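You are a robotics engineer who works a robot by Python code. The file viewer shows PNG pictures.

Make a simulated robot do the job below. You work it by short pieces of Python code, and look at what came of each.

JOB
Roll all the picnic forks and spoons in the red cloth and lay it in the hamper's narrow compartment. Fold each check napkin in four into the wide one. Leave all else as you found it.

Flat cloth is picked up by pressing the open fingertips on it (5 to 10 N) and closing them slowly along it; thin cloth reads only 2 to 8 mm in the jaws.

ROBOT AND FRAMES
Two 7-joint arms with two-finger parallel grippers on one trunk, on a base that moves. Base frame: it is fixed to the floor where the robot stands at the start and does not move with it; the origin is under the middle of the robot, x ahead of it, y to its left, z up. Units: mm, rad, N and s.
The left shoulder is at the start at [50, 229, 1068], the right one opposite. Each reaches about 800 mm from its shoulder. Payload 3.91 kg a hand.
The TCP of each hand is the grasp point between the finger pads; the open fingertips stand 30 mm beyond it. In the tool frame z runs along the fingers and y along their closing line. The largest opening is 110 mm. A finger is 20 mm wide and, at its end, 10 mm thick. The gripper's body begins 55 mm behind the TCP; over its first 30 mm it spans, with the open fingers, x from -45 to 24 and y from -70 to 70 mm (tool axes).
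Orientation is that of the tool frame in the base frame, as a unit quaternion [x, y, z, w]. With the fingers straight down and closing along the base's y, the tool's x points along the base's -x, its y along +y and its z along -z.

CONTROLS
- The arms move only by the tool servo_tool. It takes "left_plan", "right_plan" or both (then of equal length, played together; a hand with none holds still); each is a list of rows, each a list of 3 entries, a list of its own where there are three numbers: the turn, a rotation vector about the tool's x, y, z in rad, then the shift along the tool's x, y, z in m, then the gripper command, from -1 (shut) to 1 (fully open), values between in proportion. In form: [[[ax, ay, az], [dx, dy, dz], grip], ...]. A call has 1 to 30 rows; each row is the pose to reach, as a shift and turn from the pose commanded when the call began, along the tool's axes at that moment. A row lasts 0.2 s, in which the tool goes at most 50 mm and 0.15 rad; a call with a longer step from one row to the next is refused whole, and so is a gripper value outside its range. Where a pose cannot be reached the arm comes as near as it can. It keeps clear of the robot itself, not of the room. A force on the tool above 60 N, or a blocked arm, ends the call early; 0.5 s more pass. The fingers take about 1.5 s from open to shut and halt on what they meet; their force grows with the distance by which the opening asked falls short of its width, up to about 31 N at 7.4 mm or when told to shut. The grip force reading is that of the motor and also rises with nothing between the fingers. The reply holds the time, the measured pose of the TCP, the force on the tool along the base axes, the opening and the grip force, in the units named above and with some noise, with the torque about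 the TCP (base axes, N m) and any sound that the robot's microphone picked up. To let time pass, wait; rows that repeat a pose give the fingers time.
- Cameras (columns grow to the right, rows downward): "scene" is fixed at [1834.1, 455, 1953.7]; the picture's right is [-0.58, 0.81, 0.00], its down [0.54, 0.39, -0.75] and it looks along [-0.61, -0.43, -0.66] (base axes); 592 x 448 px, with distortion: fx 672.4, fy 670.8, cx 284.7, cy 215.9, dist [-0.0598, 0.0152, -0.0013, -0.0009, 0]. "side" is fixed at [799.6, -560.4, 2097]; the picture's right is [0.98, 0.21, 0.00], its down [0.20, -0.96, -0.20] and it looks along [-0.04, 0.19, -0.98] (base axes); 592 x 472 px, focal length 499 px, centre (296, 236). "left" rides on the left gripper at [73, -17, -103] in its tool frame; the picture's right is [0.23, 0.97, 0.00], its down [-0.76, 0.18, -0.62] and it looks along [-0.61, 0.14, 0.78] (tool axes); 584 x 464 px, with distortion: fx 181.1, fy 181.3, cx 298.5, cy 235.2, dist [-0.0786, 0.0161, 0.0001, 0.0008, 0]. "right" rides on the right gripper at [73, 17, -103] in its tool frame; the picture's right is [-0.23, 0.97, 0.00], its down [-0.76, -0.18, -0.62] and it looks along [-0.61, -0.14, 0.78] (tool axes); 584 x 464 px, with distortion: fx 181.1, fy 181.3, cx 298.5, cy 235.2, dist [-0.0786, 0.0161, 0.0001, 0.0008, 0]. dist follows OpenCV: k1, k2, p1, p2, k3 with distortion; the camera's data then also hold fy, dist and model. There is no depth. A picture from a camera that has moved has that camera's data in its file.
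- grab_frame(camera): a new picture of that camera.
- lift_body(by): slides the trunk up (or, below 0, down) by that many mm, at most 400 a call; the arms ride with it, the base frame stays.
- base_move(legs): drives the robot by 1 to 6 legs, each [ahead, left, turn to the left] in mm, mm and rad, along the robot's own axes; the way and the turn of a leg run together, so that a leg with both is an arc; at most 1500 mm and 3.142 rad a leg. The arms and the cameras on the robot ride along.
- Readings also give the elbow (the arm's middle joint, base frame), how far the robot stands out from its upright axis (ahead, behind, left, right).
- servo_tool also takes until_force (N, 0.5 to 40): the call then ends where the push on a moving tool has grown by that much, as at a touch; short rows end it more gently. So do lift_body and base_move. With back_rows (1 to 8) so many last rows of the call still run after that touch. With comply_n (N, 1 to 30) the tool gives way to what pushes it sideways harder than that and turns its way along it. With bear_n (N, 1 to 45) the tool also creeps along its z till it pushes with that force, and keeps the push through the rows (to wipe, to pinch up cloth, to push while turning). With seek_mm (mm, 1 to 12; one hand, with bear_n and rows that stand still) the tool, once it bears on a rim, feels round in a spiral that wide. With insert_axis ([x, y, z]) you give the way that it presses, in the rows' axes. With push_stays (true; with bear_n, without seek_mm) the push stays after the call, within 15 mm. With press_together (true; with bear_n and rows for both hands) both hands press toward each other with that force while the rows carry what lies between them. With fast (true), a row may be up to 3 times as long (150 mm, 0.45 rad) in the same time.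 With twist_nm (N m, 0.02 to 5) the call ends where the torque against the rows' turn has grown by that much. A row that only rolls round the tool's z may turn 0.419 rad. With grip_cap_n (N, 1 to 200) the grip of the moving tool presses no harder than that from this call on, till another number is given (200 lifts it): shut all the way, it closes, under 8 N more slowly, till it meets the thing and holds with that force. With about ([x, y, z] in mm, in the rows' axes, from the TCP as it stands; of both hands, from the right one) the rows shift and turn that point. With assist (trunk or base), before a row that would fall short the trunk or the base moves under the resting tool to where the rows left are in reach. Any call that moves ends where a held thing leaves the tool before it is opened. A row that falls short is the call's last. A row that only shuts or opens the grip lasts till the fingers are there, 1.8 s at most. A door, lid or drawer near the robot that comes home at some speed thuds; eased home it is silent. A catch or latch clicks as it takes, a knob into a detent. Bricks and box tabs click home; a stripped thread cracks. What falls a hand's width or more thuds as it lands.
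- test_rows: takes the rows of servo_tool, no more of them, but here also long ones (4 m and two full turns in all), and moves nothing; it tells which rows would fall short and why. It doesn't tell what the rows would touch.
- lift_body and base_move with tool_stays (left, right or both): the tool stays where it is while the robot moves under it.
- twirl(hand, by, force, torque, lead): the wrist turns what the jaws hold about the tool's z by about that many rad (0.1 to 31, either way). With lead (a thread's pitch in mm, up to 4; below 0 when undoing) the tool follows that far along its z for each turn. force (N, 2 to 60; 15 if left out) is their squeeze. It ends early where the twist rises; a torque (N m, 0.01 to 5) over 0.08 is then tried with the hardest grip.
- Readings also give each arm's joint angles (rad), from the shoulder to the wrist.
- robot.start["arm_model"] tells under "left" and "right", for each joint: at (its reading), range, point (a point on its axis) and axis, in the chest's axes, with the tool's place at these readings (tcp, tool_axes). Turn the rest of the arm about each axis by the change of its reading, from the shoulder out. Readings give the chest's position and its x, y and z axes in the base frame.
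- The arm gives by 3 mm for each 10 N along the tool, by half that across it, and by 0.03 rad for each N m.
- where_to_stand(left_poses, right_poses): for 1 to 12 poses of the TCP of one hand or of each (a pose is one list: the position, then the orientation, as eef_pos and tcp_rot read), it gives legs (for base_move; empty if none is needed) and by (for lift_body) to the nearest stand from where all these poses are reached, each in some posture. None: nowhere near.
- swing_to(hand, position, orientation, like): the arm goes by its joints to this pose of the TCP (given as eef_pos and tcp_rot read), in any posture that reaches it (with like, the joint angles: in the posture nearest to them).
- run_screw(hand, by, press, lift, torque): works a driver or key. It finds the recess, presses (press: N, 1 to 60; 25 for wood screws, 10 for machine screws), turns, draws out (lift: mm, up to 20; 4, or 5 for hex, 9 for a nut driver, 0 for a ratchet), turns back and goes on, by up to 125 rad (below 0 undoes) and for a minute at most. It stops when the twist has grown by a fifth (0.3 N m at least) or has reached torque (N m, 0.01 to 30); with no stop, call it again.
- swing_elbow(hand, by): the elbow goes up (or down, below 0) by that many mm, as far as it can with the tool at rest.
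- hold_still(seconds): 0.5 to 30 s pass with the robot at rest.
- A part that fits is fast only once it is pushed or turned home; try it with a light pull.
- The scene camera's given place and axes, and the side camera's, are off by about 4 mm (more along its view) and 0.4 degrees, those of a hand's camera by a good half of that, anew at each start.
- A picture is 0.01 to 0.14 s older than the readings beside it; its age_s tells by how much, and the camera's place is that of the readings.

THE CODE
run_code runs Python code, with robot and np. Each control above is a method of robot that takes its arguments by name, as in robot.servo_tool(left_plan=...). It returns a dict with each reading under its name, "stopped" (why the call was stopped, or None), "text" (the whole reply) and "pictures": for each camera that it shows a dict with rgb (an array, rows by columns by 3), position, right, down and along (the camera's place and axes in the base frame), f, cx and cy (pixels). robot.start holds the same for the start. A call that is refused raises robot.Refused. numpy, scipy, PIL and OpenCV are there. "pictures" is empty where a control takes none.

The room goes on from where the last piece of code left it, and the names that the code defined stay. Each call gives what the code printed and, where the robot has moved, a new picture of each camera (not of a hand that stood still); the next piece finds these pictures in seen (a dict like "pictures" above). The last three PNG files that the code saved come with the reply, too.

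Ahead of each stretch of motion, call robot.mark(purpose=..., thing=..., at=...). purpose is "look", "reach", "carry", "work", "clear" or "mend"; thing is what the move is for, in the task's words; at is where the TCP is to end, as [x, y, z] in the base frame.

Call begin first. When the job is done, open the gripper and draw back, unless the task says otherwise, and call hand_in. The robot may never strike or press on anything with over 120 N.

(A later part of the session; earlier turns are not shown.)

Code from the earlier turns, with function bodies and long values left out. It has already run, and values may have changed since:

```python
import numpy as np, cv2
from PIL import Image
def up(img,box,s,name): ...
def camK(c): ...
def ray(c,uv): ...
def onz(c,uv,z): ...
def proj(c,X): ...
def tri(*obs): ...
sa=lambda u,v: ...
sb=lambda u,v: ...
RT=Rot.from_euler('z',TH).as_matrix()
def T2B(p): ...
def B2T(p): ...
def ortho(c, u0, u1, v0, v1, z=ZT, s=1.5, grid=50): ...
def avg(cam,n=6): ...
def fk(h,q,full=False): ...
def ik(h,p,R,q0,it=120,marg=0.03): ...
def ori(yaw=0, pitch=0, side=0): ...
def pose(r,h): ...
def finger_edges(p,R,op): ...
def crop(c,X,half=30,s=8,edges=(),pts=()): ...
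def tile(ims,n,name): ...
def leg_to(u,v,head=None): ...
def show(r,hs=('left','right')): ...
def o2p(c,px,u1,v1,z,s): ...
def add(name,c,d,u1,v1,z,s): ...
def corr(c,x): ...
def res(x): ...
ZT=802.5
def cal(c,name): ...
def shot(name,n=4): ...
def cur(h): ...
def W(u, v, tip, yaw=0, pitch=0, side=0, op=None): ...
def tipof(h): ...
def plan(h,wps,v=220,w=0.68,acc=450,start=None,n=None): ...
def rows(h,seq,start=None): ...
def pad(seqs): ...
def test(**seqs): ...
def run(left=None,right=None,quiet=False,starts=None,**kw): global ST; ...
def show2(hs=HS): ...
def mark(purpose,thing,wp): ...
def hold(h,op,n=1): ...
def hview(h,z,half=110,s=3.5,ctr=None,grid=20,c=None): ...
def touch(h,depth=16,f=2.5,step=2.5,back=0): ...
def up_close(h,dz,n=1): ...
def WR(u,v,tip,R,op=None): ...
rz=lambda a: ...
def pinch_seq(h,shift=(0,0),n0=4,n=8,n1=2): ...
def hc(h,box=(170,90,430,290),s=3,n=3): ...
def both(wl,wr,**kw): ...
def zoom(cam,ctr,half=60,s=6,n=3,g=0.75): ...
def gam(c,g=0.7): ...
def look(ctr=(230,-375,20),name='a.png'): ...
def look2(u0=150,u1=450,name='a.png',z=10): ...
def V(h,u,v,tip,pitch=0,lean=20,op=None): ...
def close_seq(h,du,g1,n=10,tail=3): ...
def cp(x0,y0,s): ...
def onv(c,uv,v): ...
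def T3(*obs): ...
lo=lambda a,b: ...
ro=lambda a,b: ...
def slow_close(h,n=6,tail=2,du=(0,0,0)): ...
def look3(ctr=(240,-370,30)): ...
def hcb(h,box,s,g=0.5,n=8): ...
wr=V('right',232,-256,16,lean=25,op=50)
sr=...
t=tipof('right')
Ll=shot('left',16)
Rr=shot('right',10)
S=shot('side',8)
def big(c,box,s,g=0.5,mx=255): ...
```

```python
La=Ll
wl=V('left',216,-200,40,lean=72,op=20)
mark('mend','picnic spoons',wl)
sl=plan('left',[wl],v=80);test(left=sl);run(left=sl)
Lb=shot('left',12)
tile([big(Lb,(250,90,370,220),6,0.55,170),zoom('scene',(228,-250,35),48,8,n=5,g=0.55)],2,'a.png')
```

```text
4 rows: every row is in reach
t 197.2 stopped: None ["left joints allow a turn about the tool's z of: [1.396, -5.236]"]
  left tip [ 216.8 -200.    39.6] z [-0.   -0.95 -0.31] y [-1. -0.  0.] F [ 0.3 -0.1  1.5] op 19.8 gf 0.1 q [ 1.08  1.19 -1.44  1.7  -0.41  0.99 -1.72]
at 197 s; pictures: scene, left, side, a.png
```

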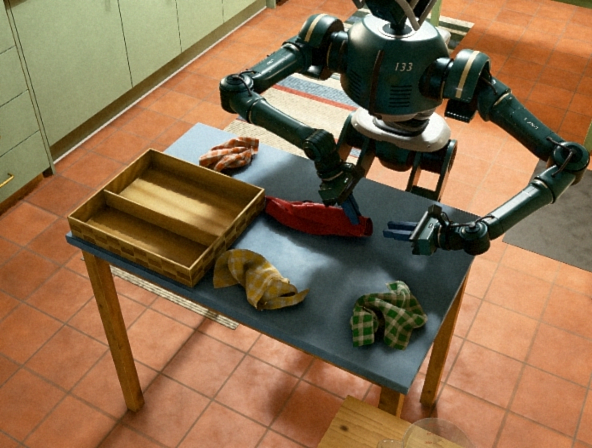

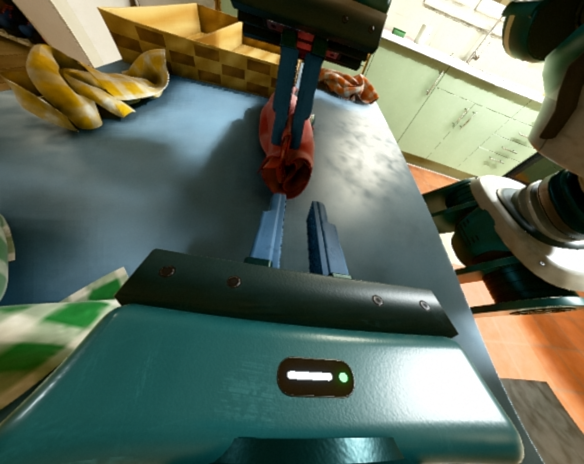

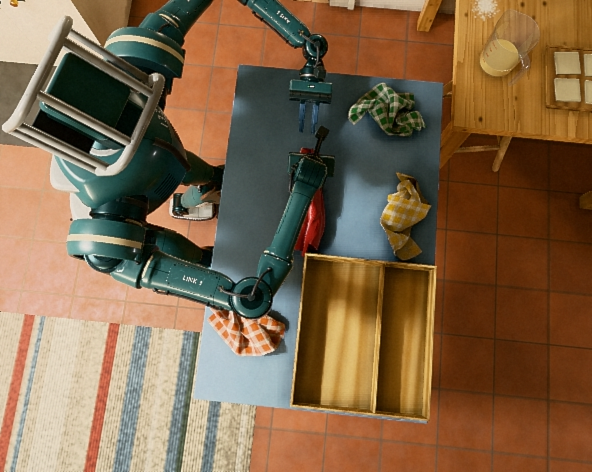

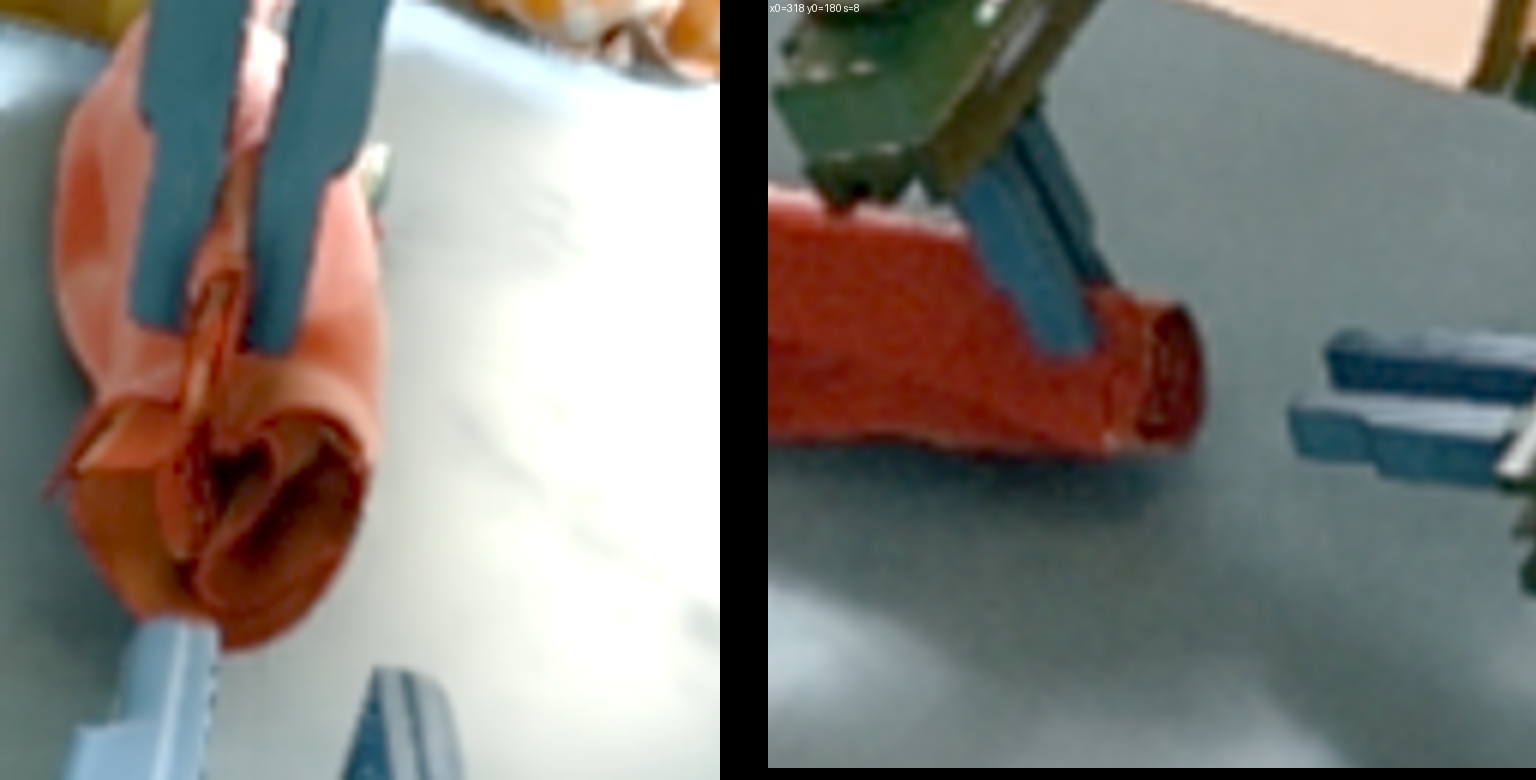

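```python
Lb=shot('left',24)
tile([big(La,(275,75,350,145),10,0.55,150),big(Lb,(252,142,322,207),11,0.55,150)],2,'a.png')
print(B2T(La['position']),B2T(Lb['position']))
```

```text
[243.79 -82.77 960.7 ] [233.8  -95.75 952.5 ]
at 197 s; pictures: a.png
```

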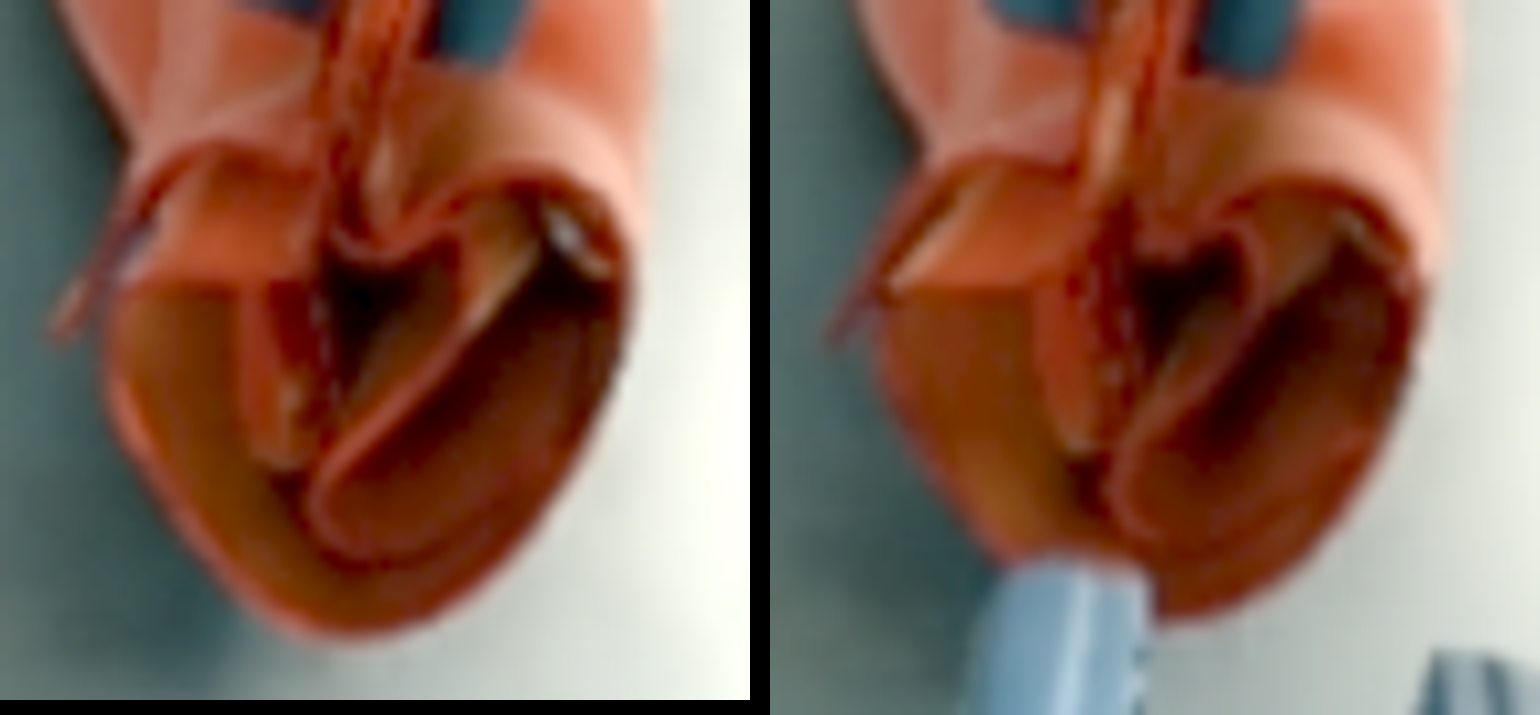

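```python
S=shot('side',12);C=shot('scene',12)
p,R=cur('left');pb=T2B(p);Rb=RT@R
ctr=T2B([222,-228,ZT+42])
E=finger_edges(pb,Rb,20)
za=cp(275,75,10);zb=cp(252,142,11)
print('glint',T3((La,za(572,238)),(Lb,zb(1365-770,240))),'rimtop',T3((La,za(530,178)),(Lb,zb(1310-770,182))),'corner',T3((La,za(57,340)),(Lb,zb(832-770,343))))
pts=[T2B(onv(Lb,zb(1365-770,240),v)+[0,0,ZT]) for v in(-230,-240,-250,-260)]
print([B2T(q)-[0,0,ZT] for q in pts])
tile([crop(gam(C,.55),ctr,28,14,edges=E,pts=pts),crop(gam(S,.55),ctr,28,14,edges=E,pts=pts)],2,'a.png')
crop(gam(Lb,.55),ctr,45,9,edges=E).save('b.png')
```

```text
glint (array([ 215.8, -244.3,   51.3]), [0.6, 0.6]) rimtop (array([ 222.1, -237.1,   59.9]), [0.5, 0.5]) corner (array([ 258.7, -237.3,   33.9]), [0.5, 0.5])
[array([ 217.37, -230.  ,   60.15]), array([ 216.15, -240.  ,   53.46]), array([ 214.93, -250.  ,   46.77]), array([ 213.7 , -260.  ,   40.07])]
at 197 s; pictures: a.png, b.png
```

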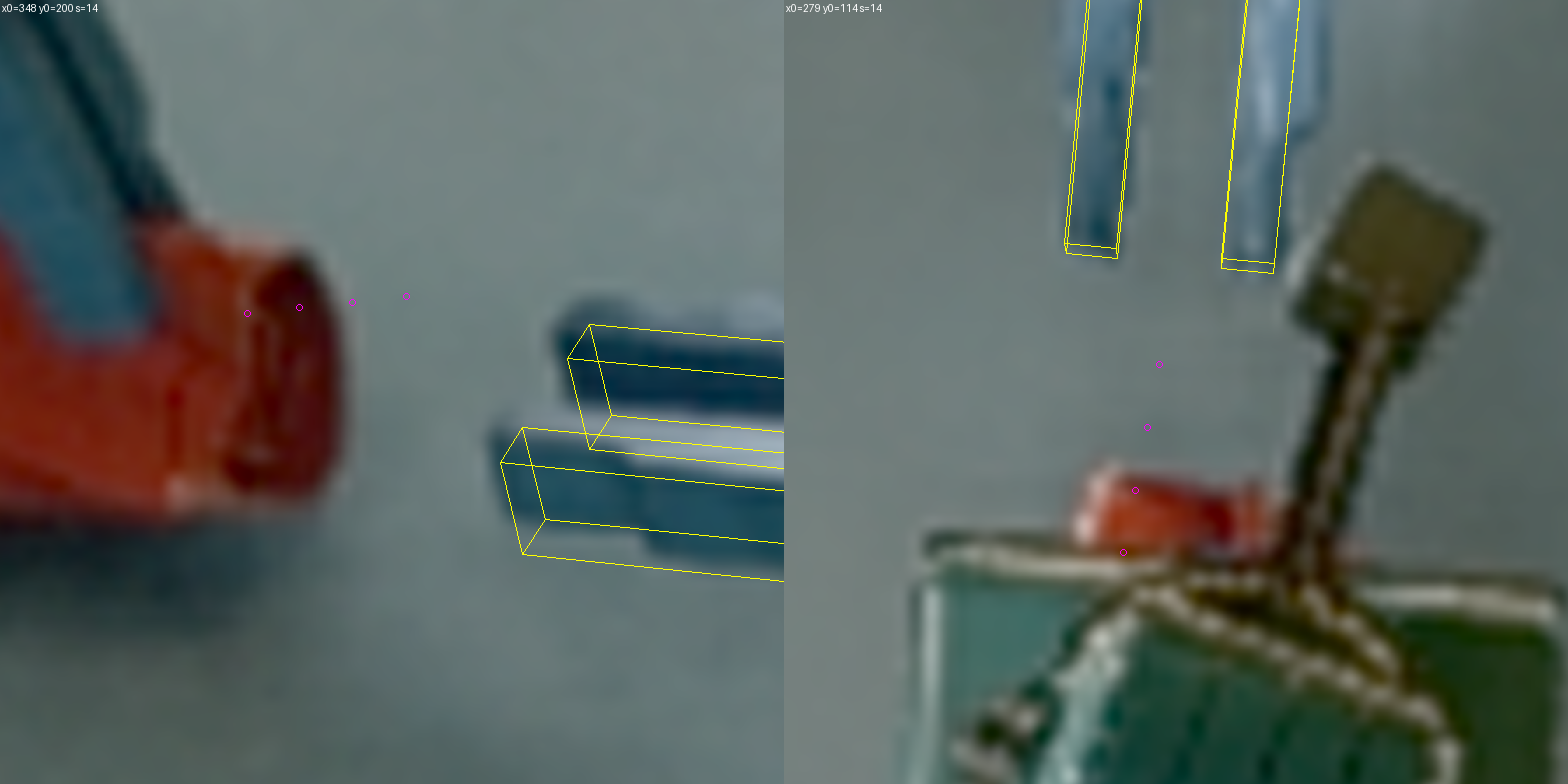

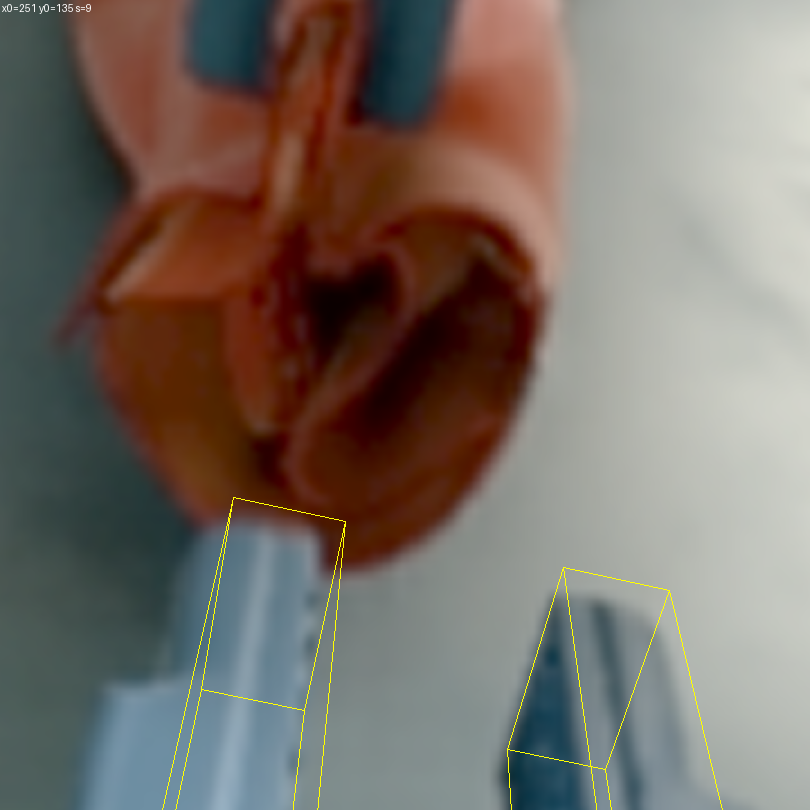

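```python
run(left=plan('left',[V('left',215.7,-236,48,lean=72,op=13)],v=50))
Lc=shot('left',16)
tile([big(Lc,(245,140,345,230),8,0.5,150),zoom('scene',(222,-245,45),26,14,n=8,g=0.55)],2,'a.png')
```

```text
t 198.5 stopped: None ["left joints allow a turn about the tool's z of: [1.571, -5.236]"]
  left tip [ 215.5 -236.1   47.9] z [ 0.   -0.95 -0.31] y [-1. -0. -0.] F [ 0.2 -0.2  1.3] op 12.7 gf 0.1 q [ 1.1   1.15 -1.44  1.76 -0.45  0.89 -1.65]
at 198 s; pictures: scene, left, side, a.png
```

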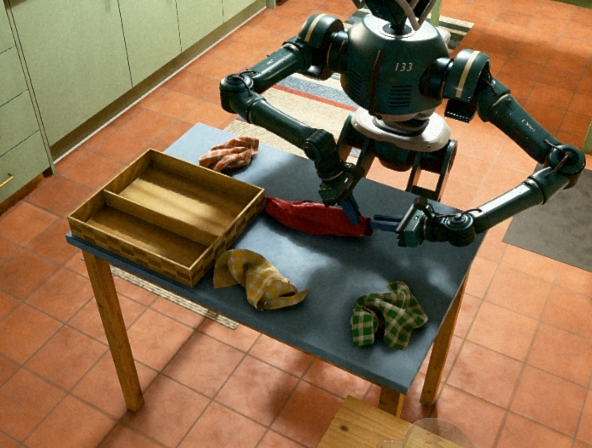

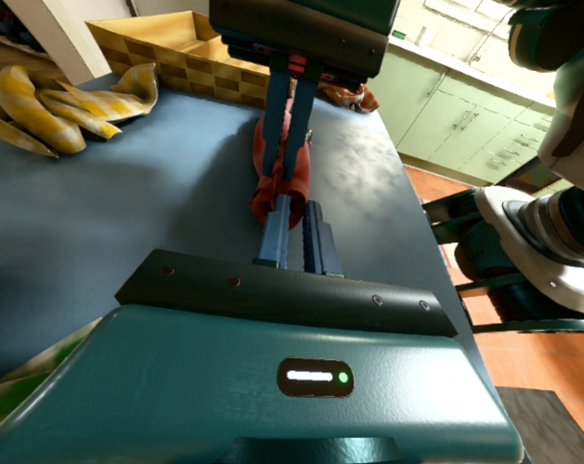

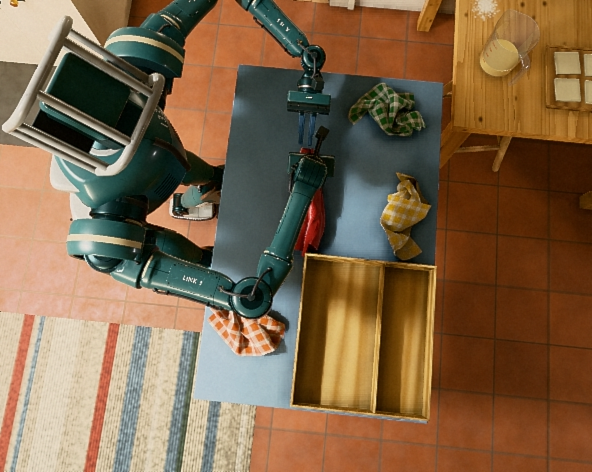

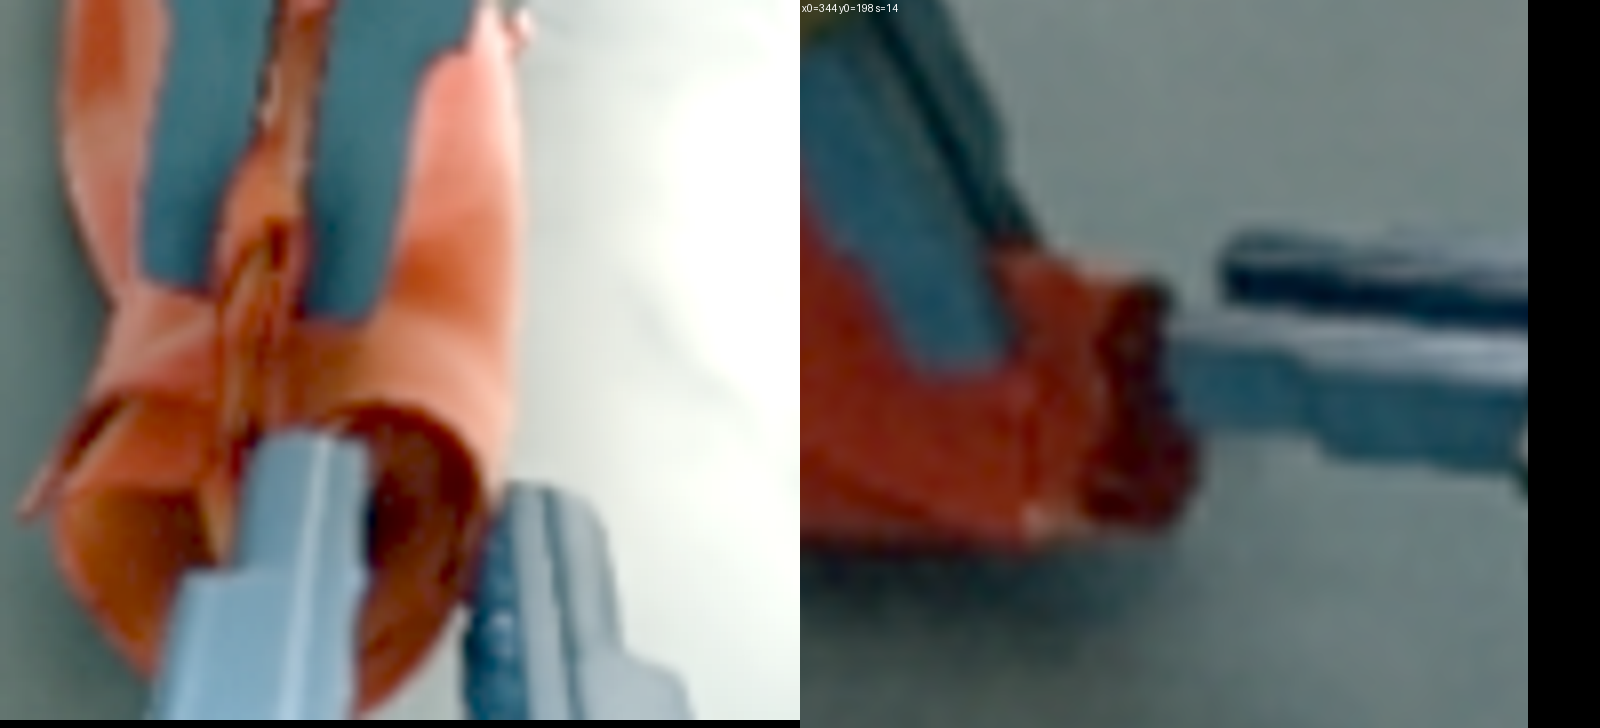

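```python
run(left=plan('left',[V('left',231,-234,39,lean=78,op=12)],v=50),quiet=True)
Ld=shot('left',10)
run(left=plan('left',[V('left',231,-256,35,lean=78,op=12)],v=25),until_force=4)
Le=shot('left',10)
tile([big(Ld,(250,140,350,230),7,0.5,150),big(Le,(250,140,350,230),7,0.5,150),zoom('scene',(222,-260,35),35,10,n=8,g=0.55)],2,'a.png')
```

```text
t 200.9 stopped: None ["left joints allow a turn about the tool's z of: [1.571, -5.411]"]
  left tip [ 231.4 -255.2   34.9] z [-0.   -0.98 -0.21] y [-1.  0.  0.] F [0.1 2.  1.7] op 12.7 gf 0.2 q [ 1.04  1.05 -1.44  1.65 -0.33  0.91 -1.78]
at 201 s; pictures: scene, left, side, a.png
```

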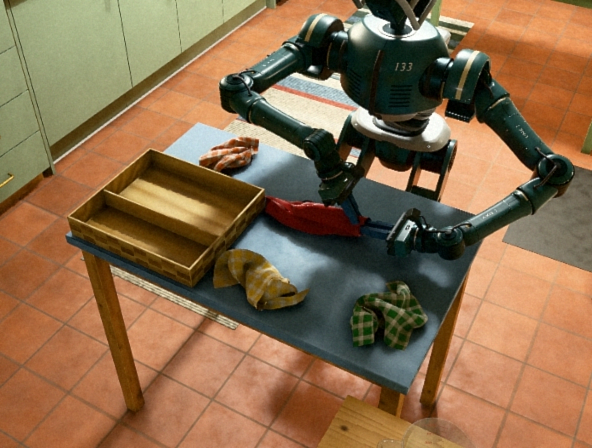

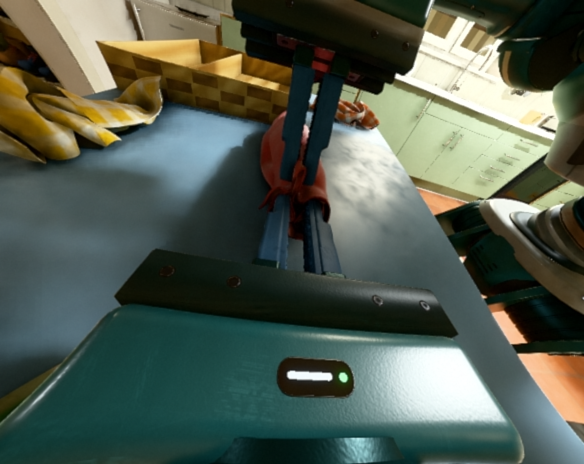

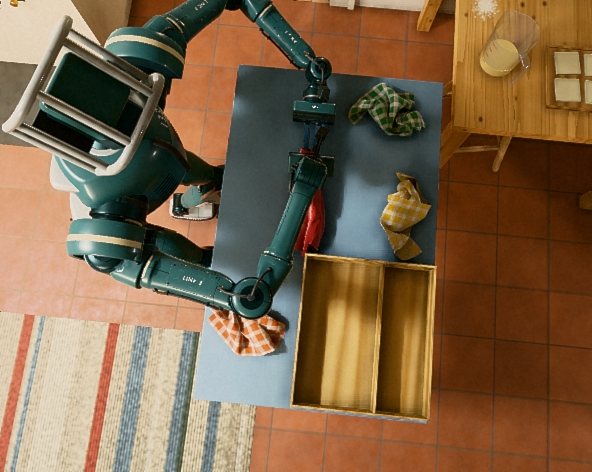

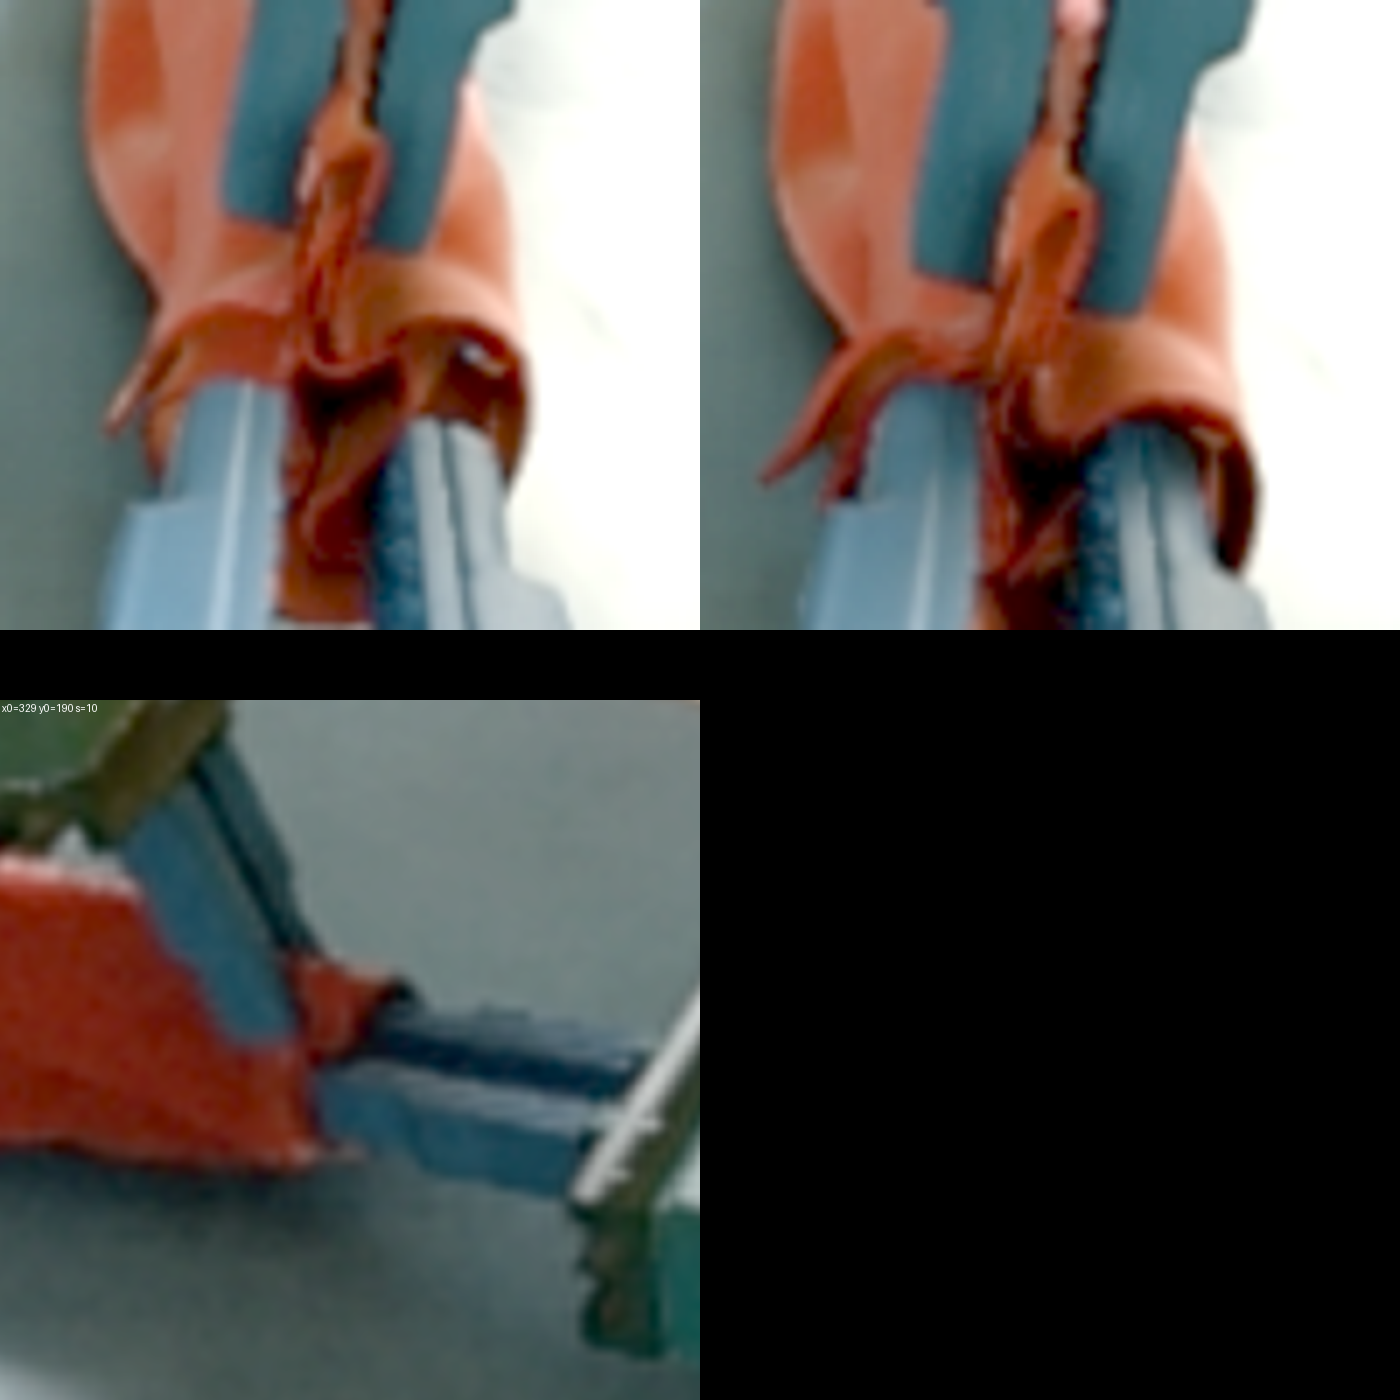

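```python
zd=cp(250,140,7)
o=[(La,za(572,238)),(Lb,zb(1365-770,240)),(Ld,zd(482,360)),(Le,zd(514,436))]
print(T3(*o),T3(*o[:3]),T3(o[0],o[2]),T3(o[1],o[2]))
print([onv(Ld,zd(482,360),v).round(1) for v in(-245,-255,-265,-275)])
print([onv(Le,zd(514,436),v).round(1) for v in(-245,-255,-265,-275)])
Le=shot('left',20)
tile([big(Ld,(300,175,340,215),18,0.55,130),big(Le,(300,185,340,225),18,0.55,130)],2,'a.png')
```

```text
(array([ 215.2, -248. ,   48.8]), [0.7, 0.5, 0.8, 0.8]) (array([ 215.3, -248.2,   48.3]), [0.9, 0.4, 0.6]) (array([ 216.1, -244.5,   51.1]), [0.7, 0.7]) (array([ 214.9, -250.2,   46.5]), [0.1, 0.1])
[array([ 216.2, -245. ,   49.9]), array([ 213.7, -255. ,   43. ]), array([ 211.3, -265. ,   36. ]), array([ 208.8, -275. ,   29.1])]
[array([ 215.7, -245. ,   51.9]), array([ 212.6, -255. ,   44.1]), array([ 209.5, -265. ,   36.3]), array([ 206.5, -275. ,   28.6])]
at 201 s; pictures: a.png
```

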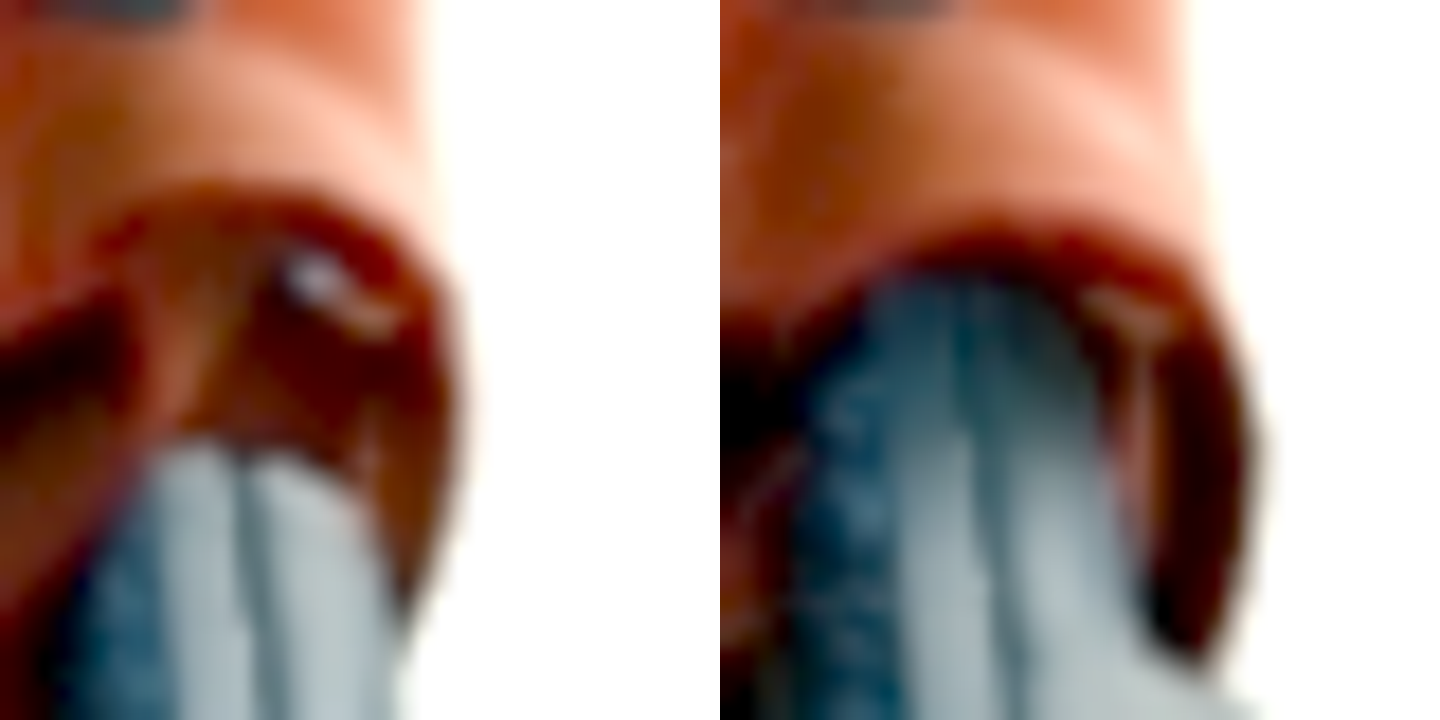

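```python
run(left=plan('left',[V('left',221,-256,34,lean=80,op=34)],v=15,n=6))
Lf=shot('left',8)
run(left=plan('left',[V('left',221,-298,31,lean=82,op=34)],v=25),until_force=7)
Lg=shot('left',8)
tile([big(Lf,(250,140,370,240),6,0.5,150),big(Lg,(250,140,370,240),6,0.5,150),zoom('scene',(222,-280,35),36,10,n=8,g=0.55),hcb('right',(230,130,350,230),6,n=5)],2,'a.png')
show2(['right'])
```

```text
t 202.5 stopped: None ["left joints allow a turn about the tool's z of: [1.745, -5.411]"]
  left tip [ 222.6 -256.3   34.5] z [ 0.01 -0.98 -0.18] y [-1.   -0.01 -0.  ] F [4.1 0.  1.2] op 32.5 gf 0.1 q [ 1.    1.07 -1.41  1.68 -0.3   0.89 -1.83]
t 203.8 stopped: stopped in row 4 (left hand): the force on the tool changed by as much as was asked; the commanded pose now lies on the row's line, as far along as the tool got ["left joints allow a turn about the tool's z of: [1.745, -5.411]", "stopped in row 4 (left hand): the force on the tool changed by as much as was asked; the commanded pose now lies on the row's line, as far along as the tool got"]
  left tip [ 222.7 -261.8   34.3] z [ 0.01 -0.99 -0.16] y [-1.   -0.01 -0.01] F [3.2 0.4 1.3] op 33.3 gf 0.0 q [ 0.98  1.06 -1.4   1.69 -0.29  0.88 -1.84]
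t 203.8 stopped: stopped in row 4 (left hand): the force on the tool changed by as much as was asked; the commanded pose now lies on the row's line, as far along as the tool got ["left joints allow a turn about the tool's z of: [1.745, -5.411]", "stopped in row 4 (left hand): the force on the tool changed by as much as was asked; the commanded pose now lies on the row's line, as far along as the tool got"]
  right tip [ 233.4 -275.3   52.3] z [-0.02  0.49 -0.87] y [ 1.    0.01 -0.02] F [-3.5 -1.1 -0.3] op 4.7 gf 17.0 q [ 1.53  0.27 -1.57  1.59 -1.45  1.07 -0.3 ]
at 211 s; pictures: scene, left, side, a.png
```

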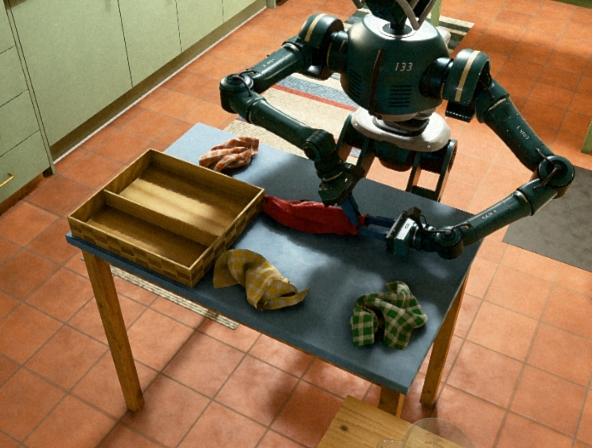

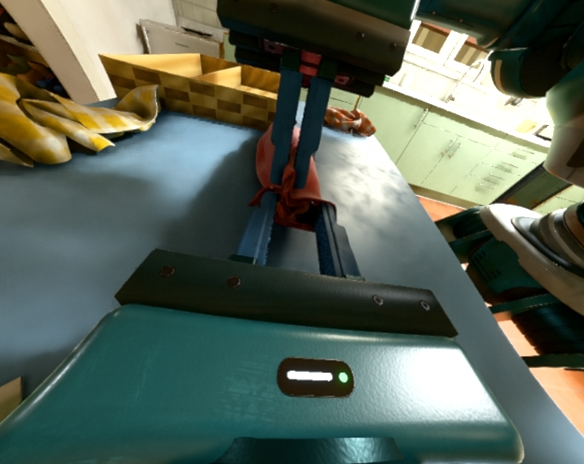

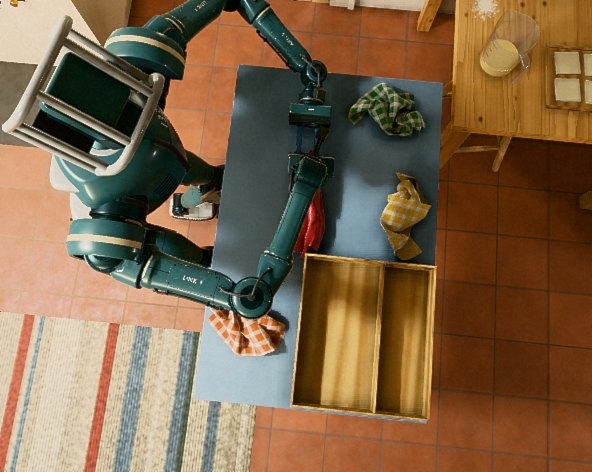

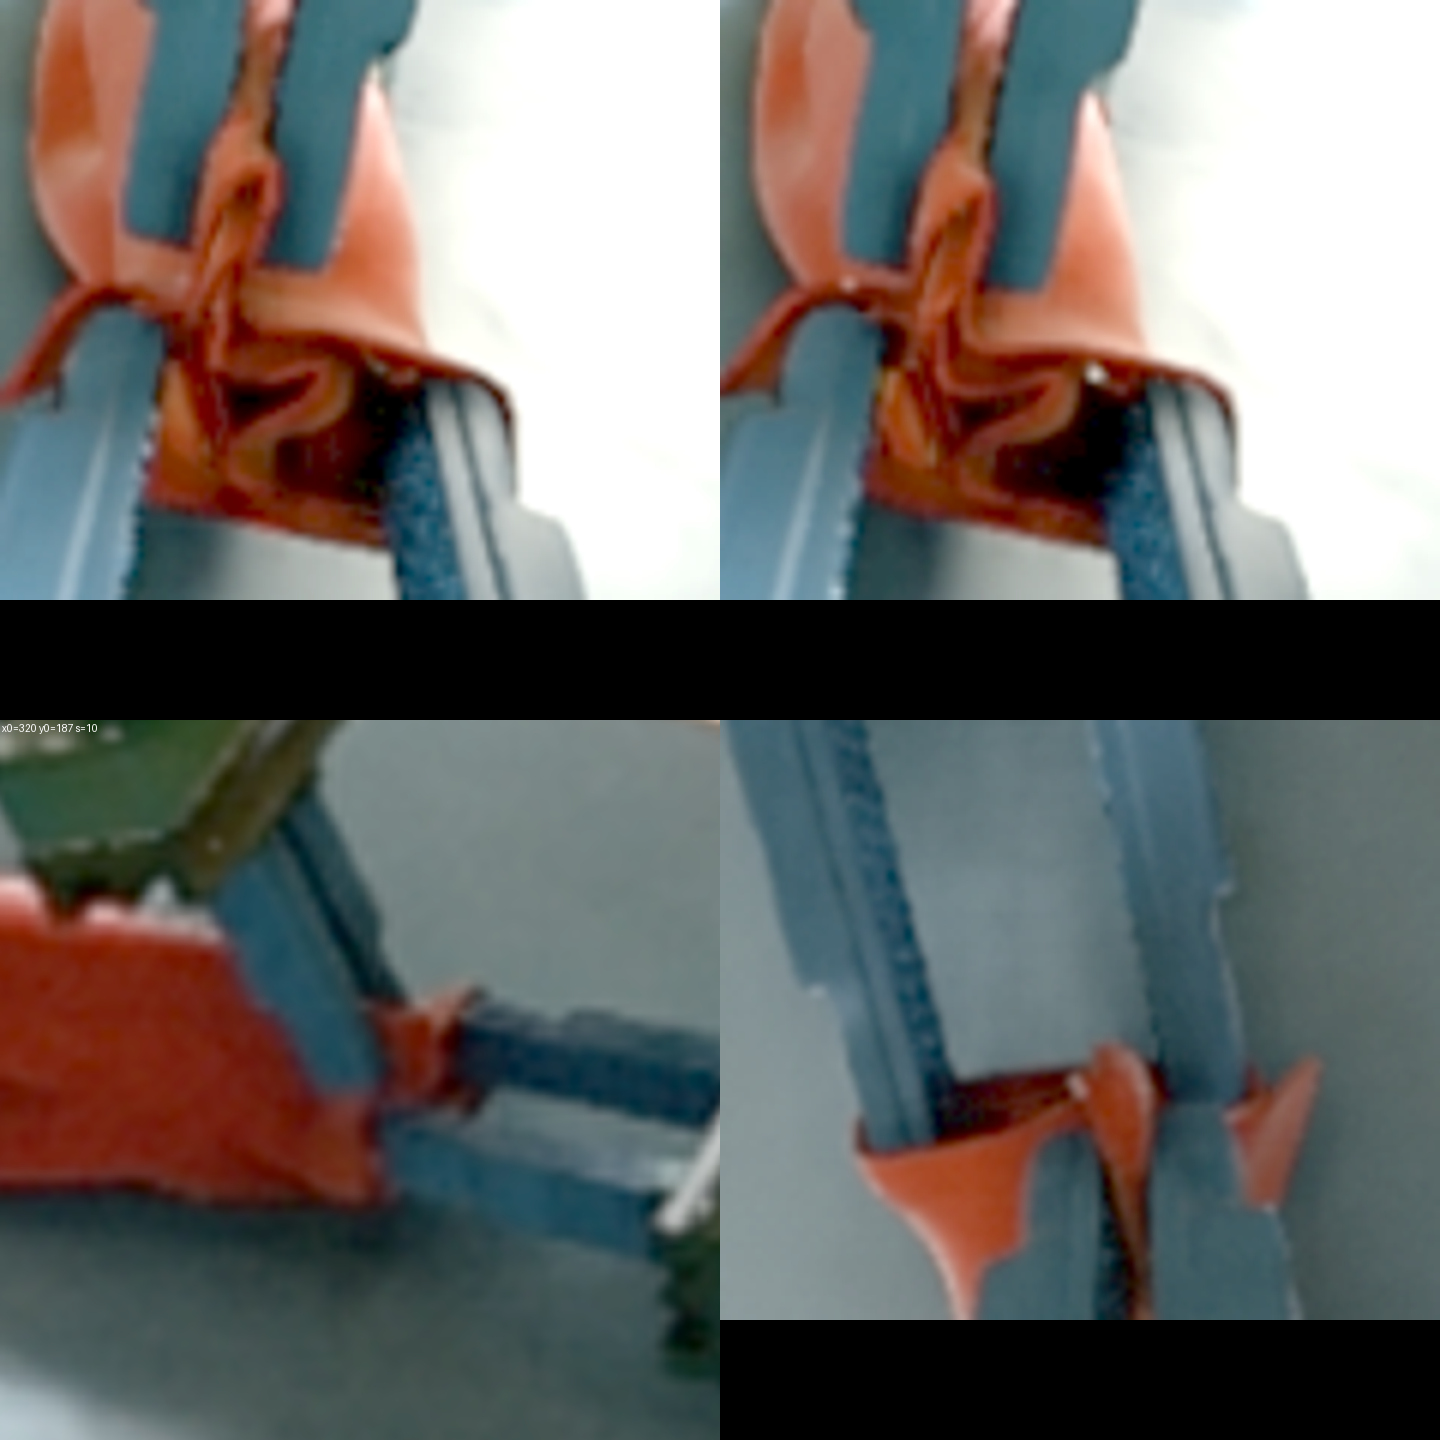

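```python
run(left=plan('left',[V('left',224,-261,28,lean=80,op=25)],v=15,n=5))
run(left=plan('left',[V('left',224,-298,24,lean=80,op=25)],v=25),until_force=8)
Lg=shot('left',6)
tile([big(Lg,(240,140,360,240),6,0.5,150),zoom('scene',(222,-280,35),36,10,n=6,g=0.55),hcb('right',(230,130,350,230),6,n=4)],2,'a.png')
show2(['right'])
```

```text
t 216.2 stopped: None ["left joints allow a turn about the tool's z of: [1.571, -5.411]"]
  left tip [ 222.5 -261.    29.1] z [-0.01 -0.99 -0.17] y [-1.    0.01 -0.  ] F [1.3 2.3 4.3] op 24.2 gf 0.9 q [ 0.98  1.04 -1.41  1.66 -0.3   0.91 -1.84]
t 218.0 stopped: stopped in row 5 (left hand): the force on the tool changed by as much as was asked; the commanded pose now lies on the row's line, as far along as the tool got ["left joints allow a turn about the tool's z of: [1.571, -5.411]", "stopped in row 5 (left hand): the force on the tool changed by as much as was asked; the commanded pose now lies on the row's line, as far along as the tool got"]
  left tip [ 223.2 -271.    25.8] z [-0.   -0.99 -0.17] y [-1.  0. -0.] F [1.5 2.  2. ] op 24.2 gf 0.2 q [ 0.97  1.02 -1.4   1.66 -0.32  0.88 -1.83]
t 218.0 stopped: stopped in row 5 (left hand): the force on the tool changed by as much as was asked; the commanded pose now lies on the row's line, as far along as the tool got ["left joints allow a turn about the tool's z of: [1.571, -5.411]", "stopped in row 5 (left hand): the force on the tool changed by as much as was asked; the commanded pose now lies on the row's line, as far along as the tool got"]
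  right tip [ 235.  -278.7   50.6] z [-0.01  0.48 -0.88] y [ 1.   -0.   -0.01] F [-1.8 -2.4 -0.8] op 4.7 gf 17.0 q [ 1.54  0.27 -1.58  1.59 -1.45  1.08 -0.3 ]
at 218 s; pictures: scene, right, left, side, a.png
```

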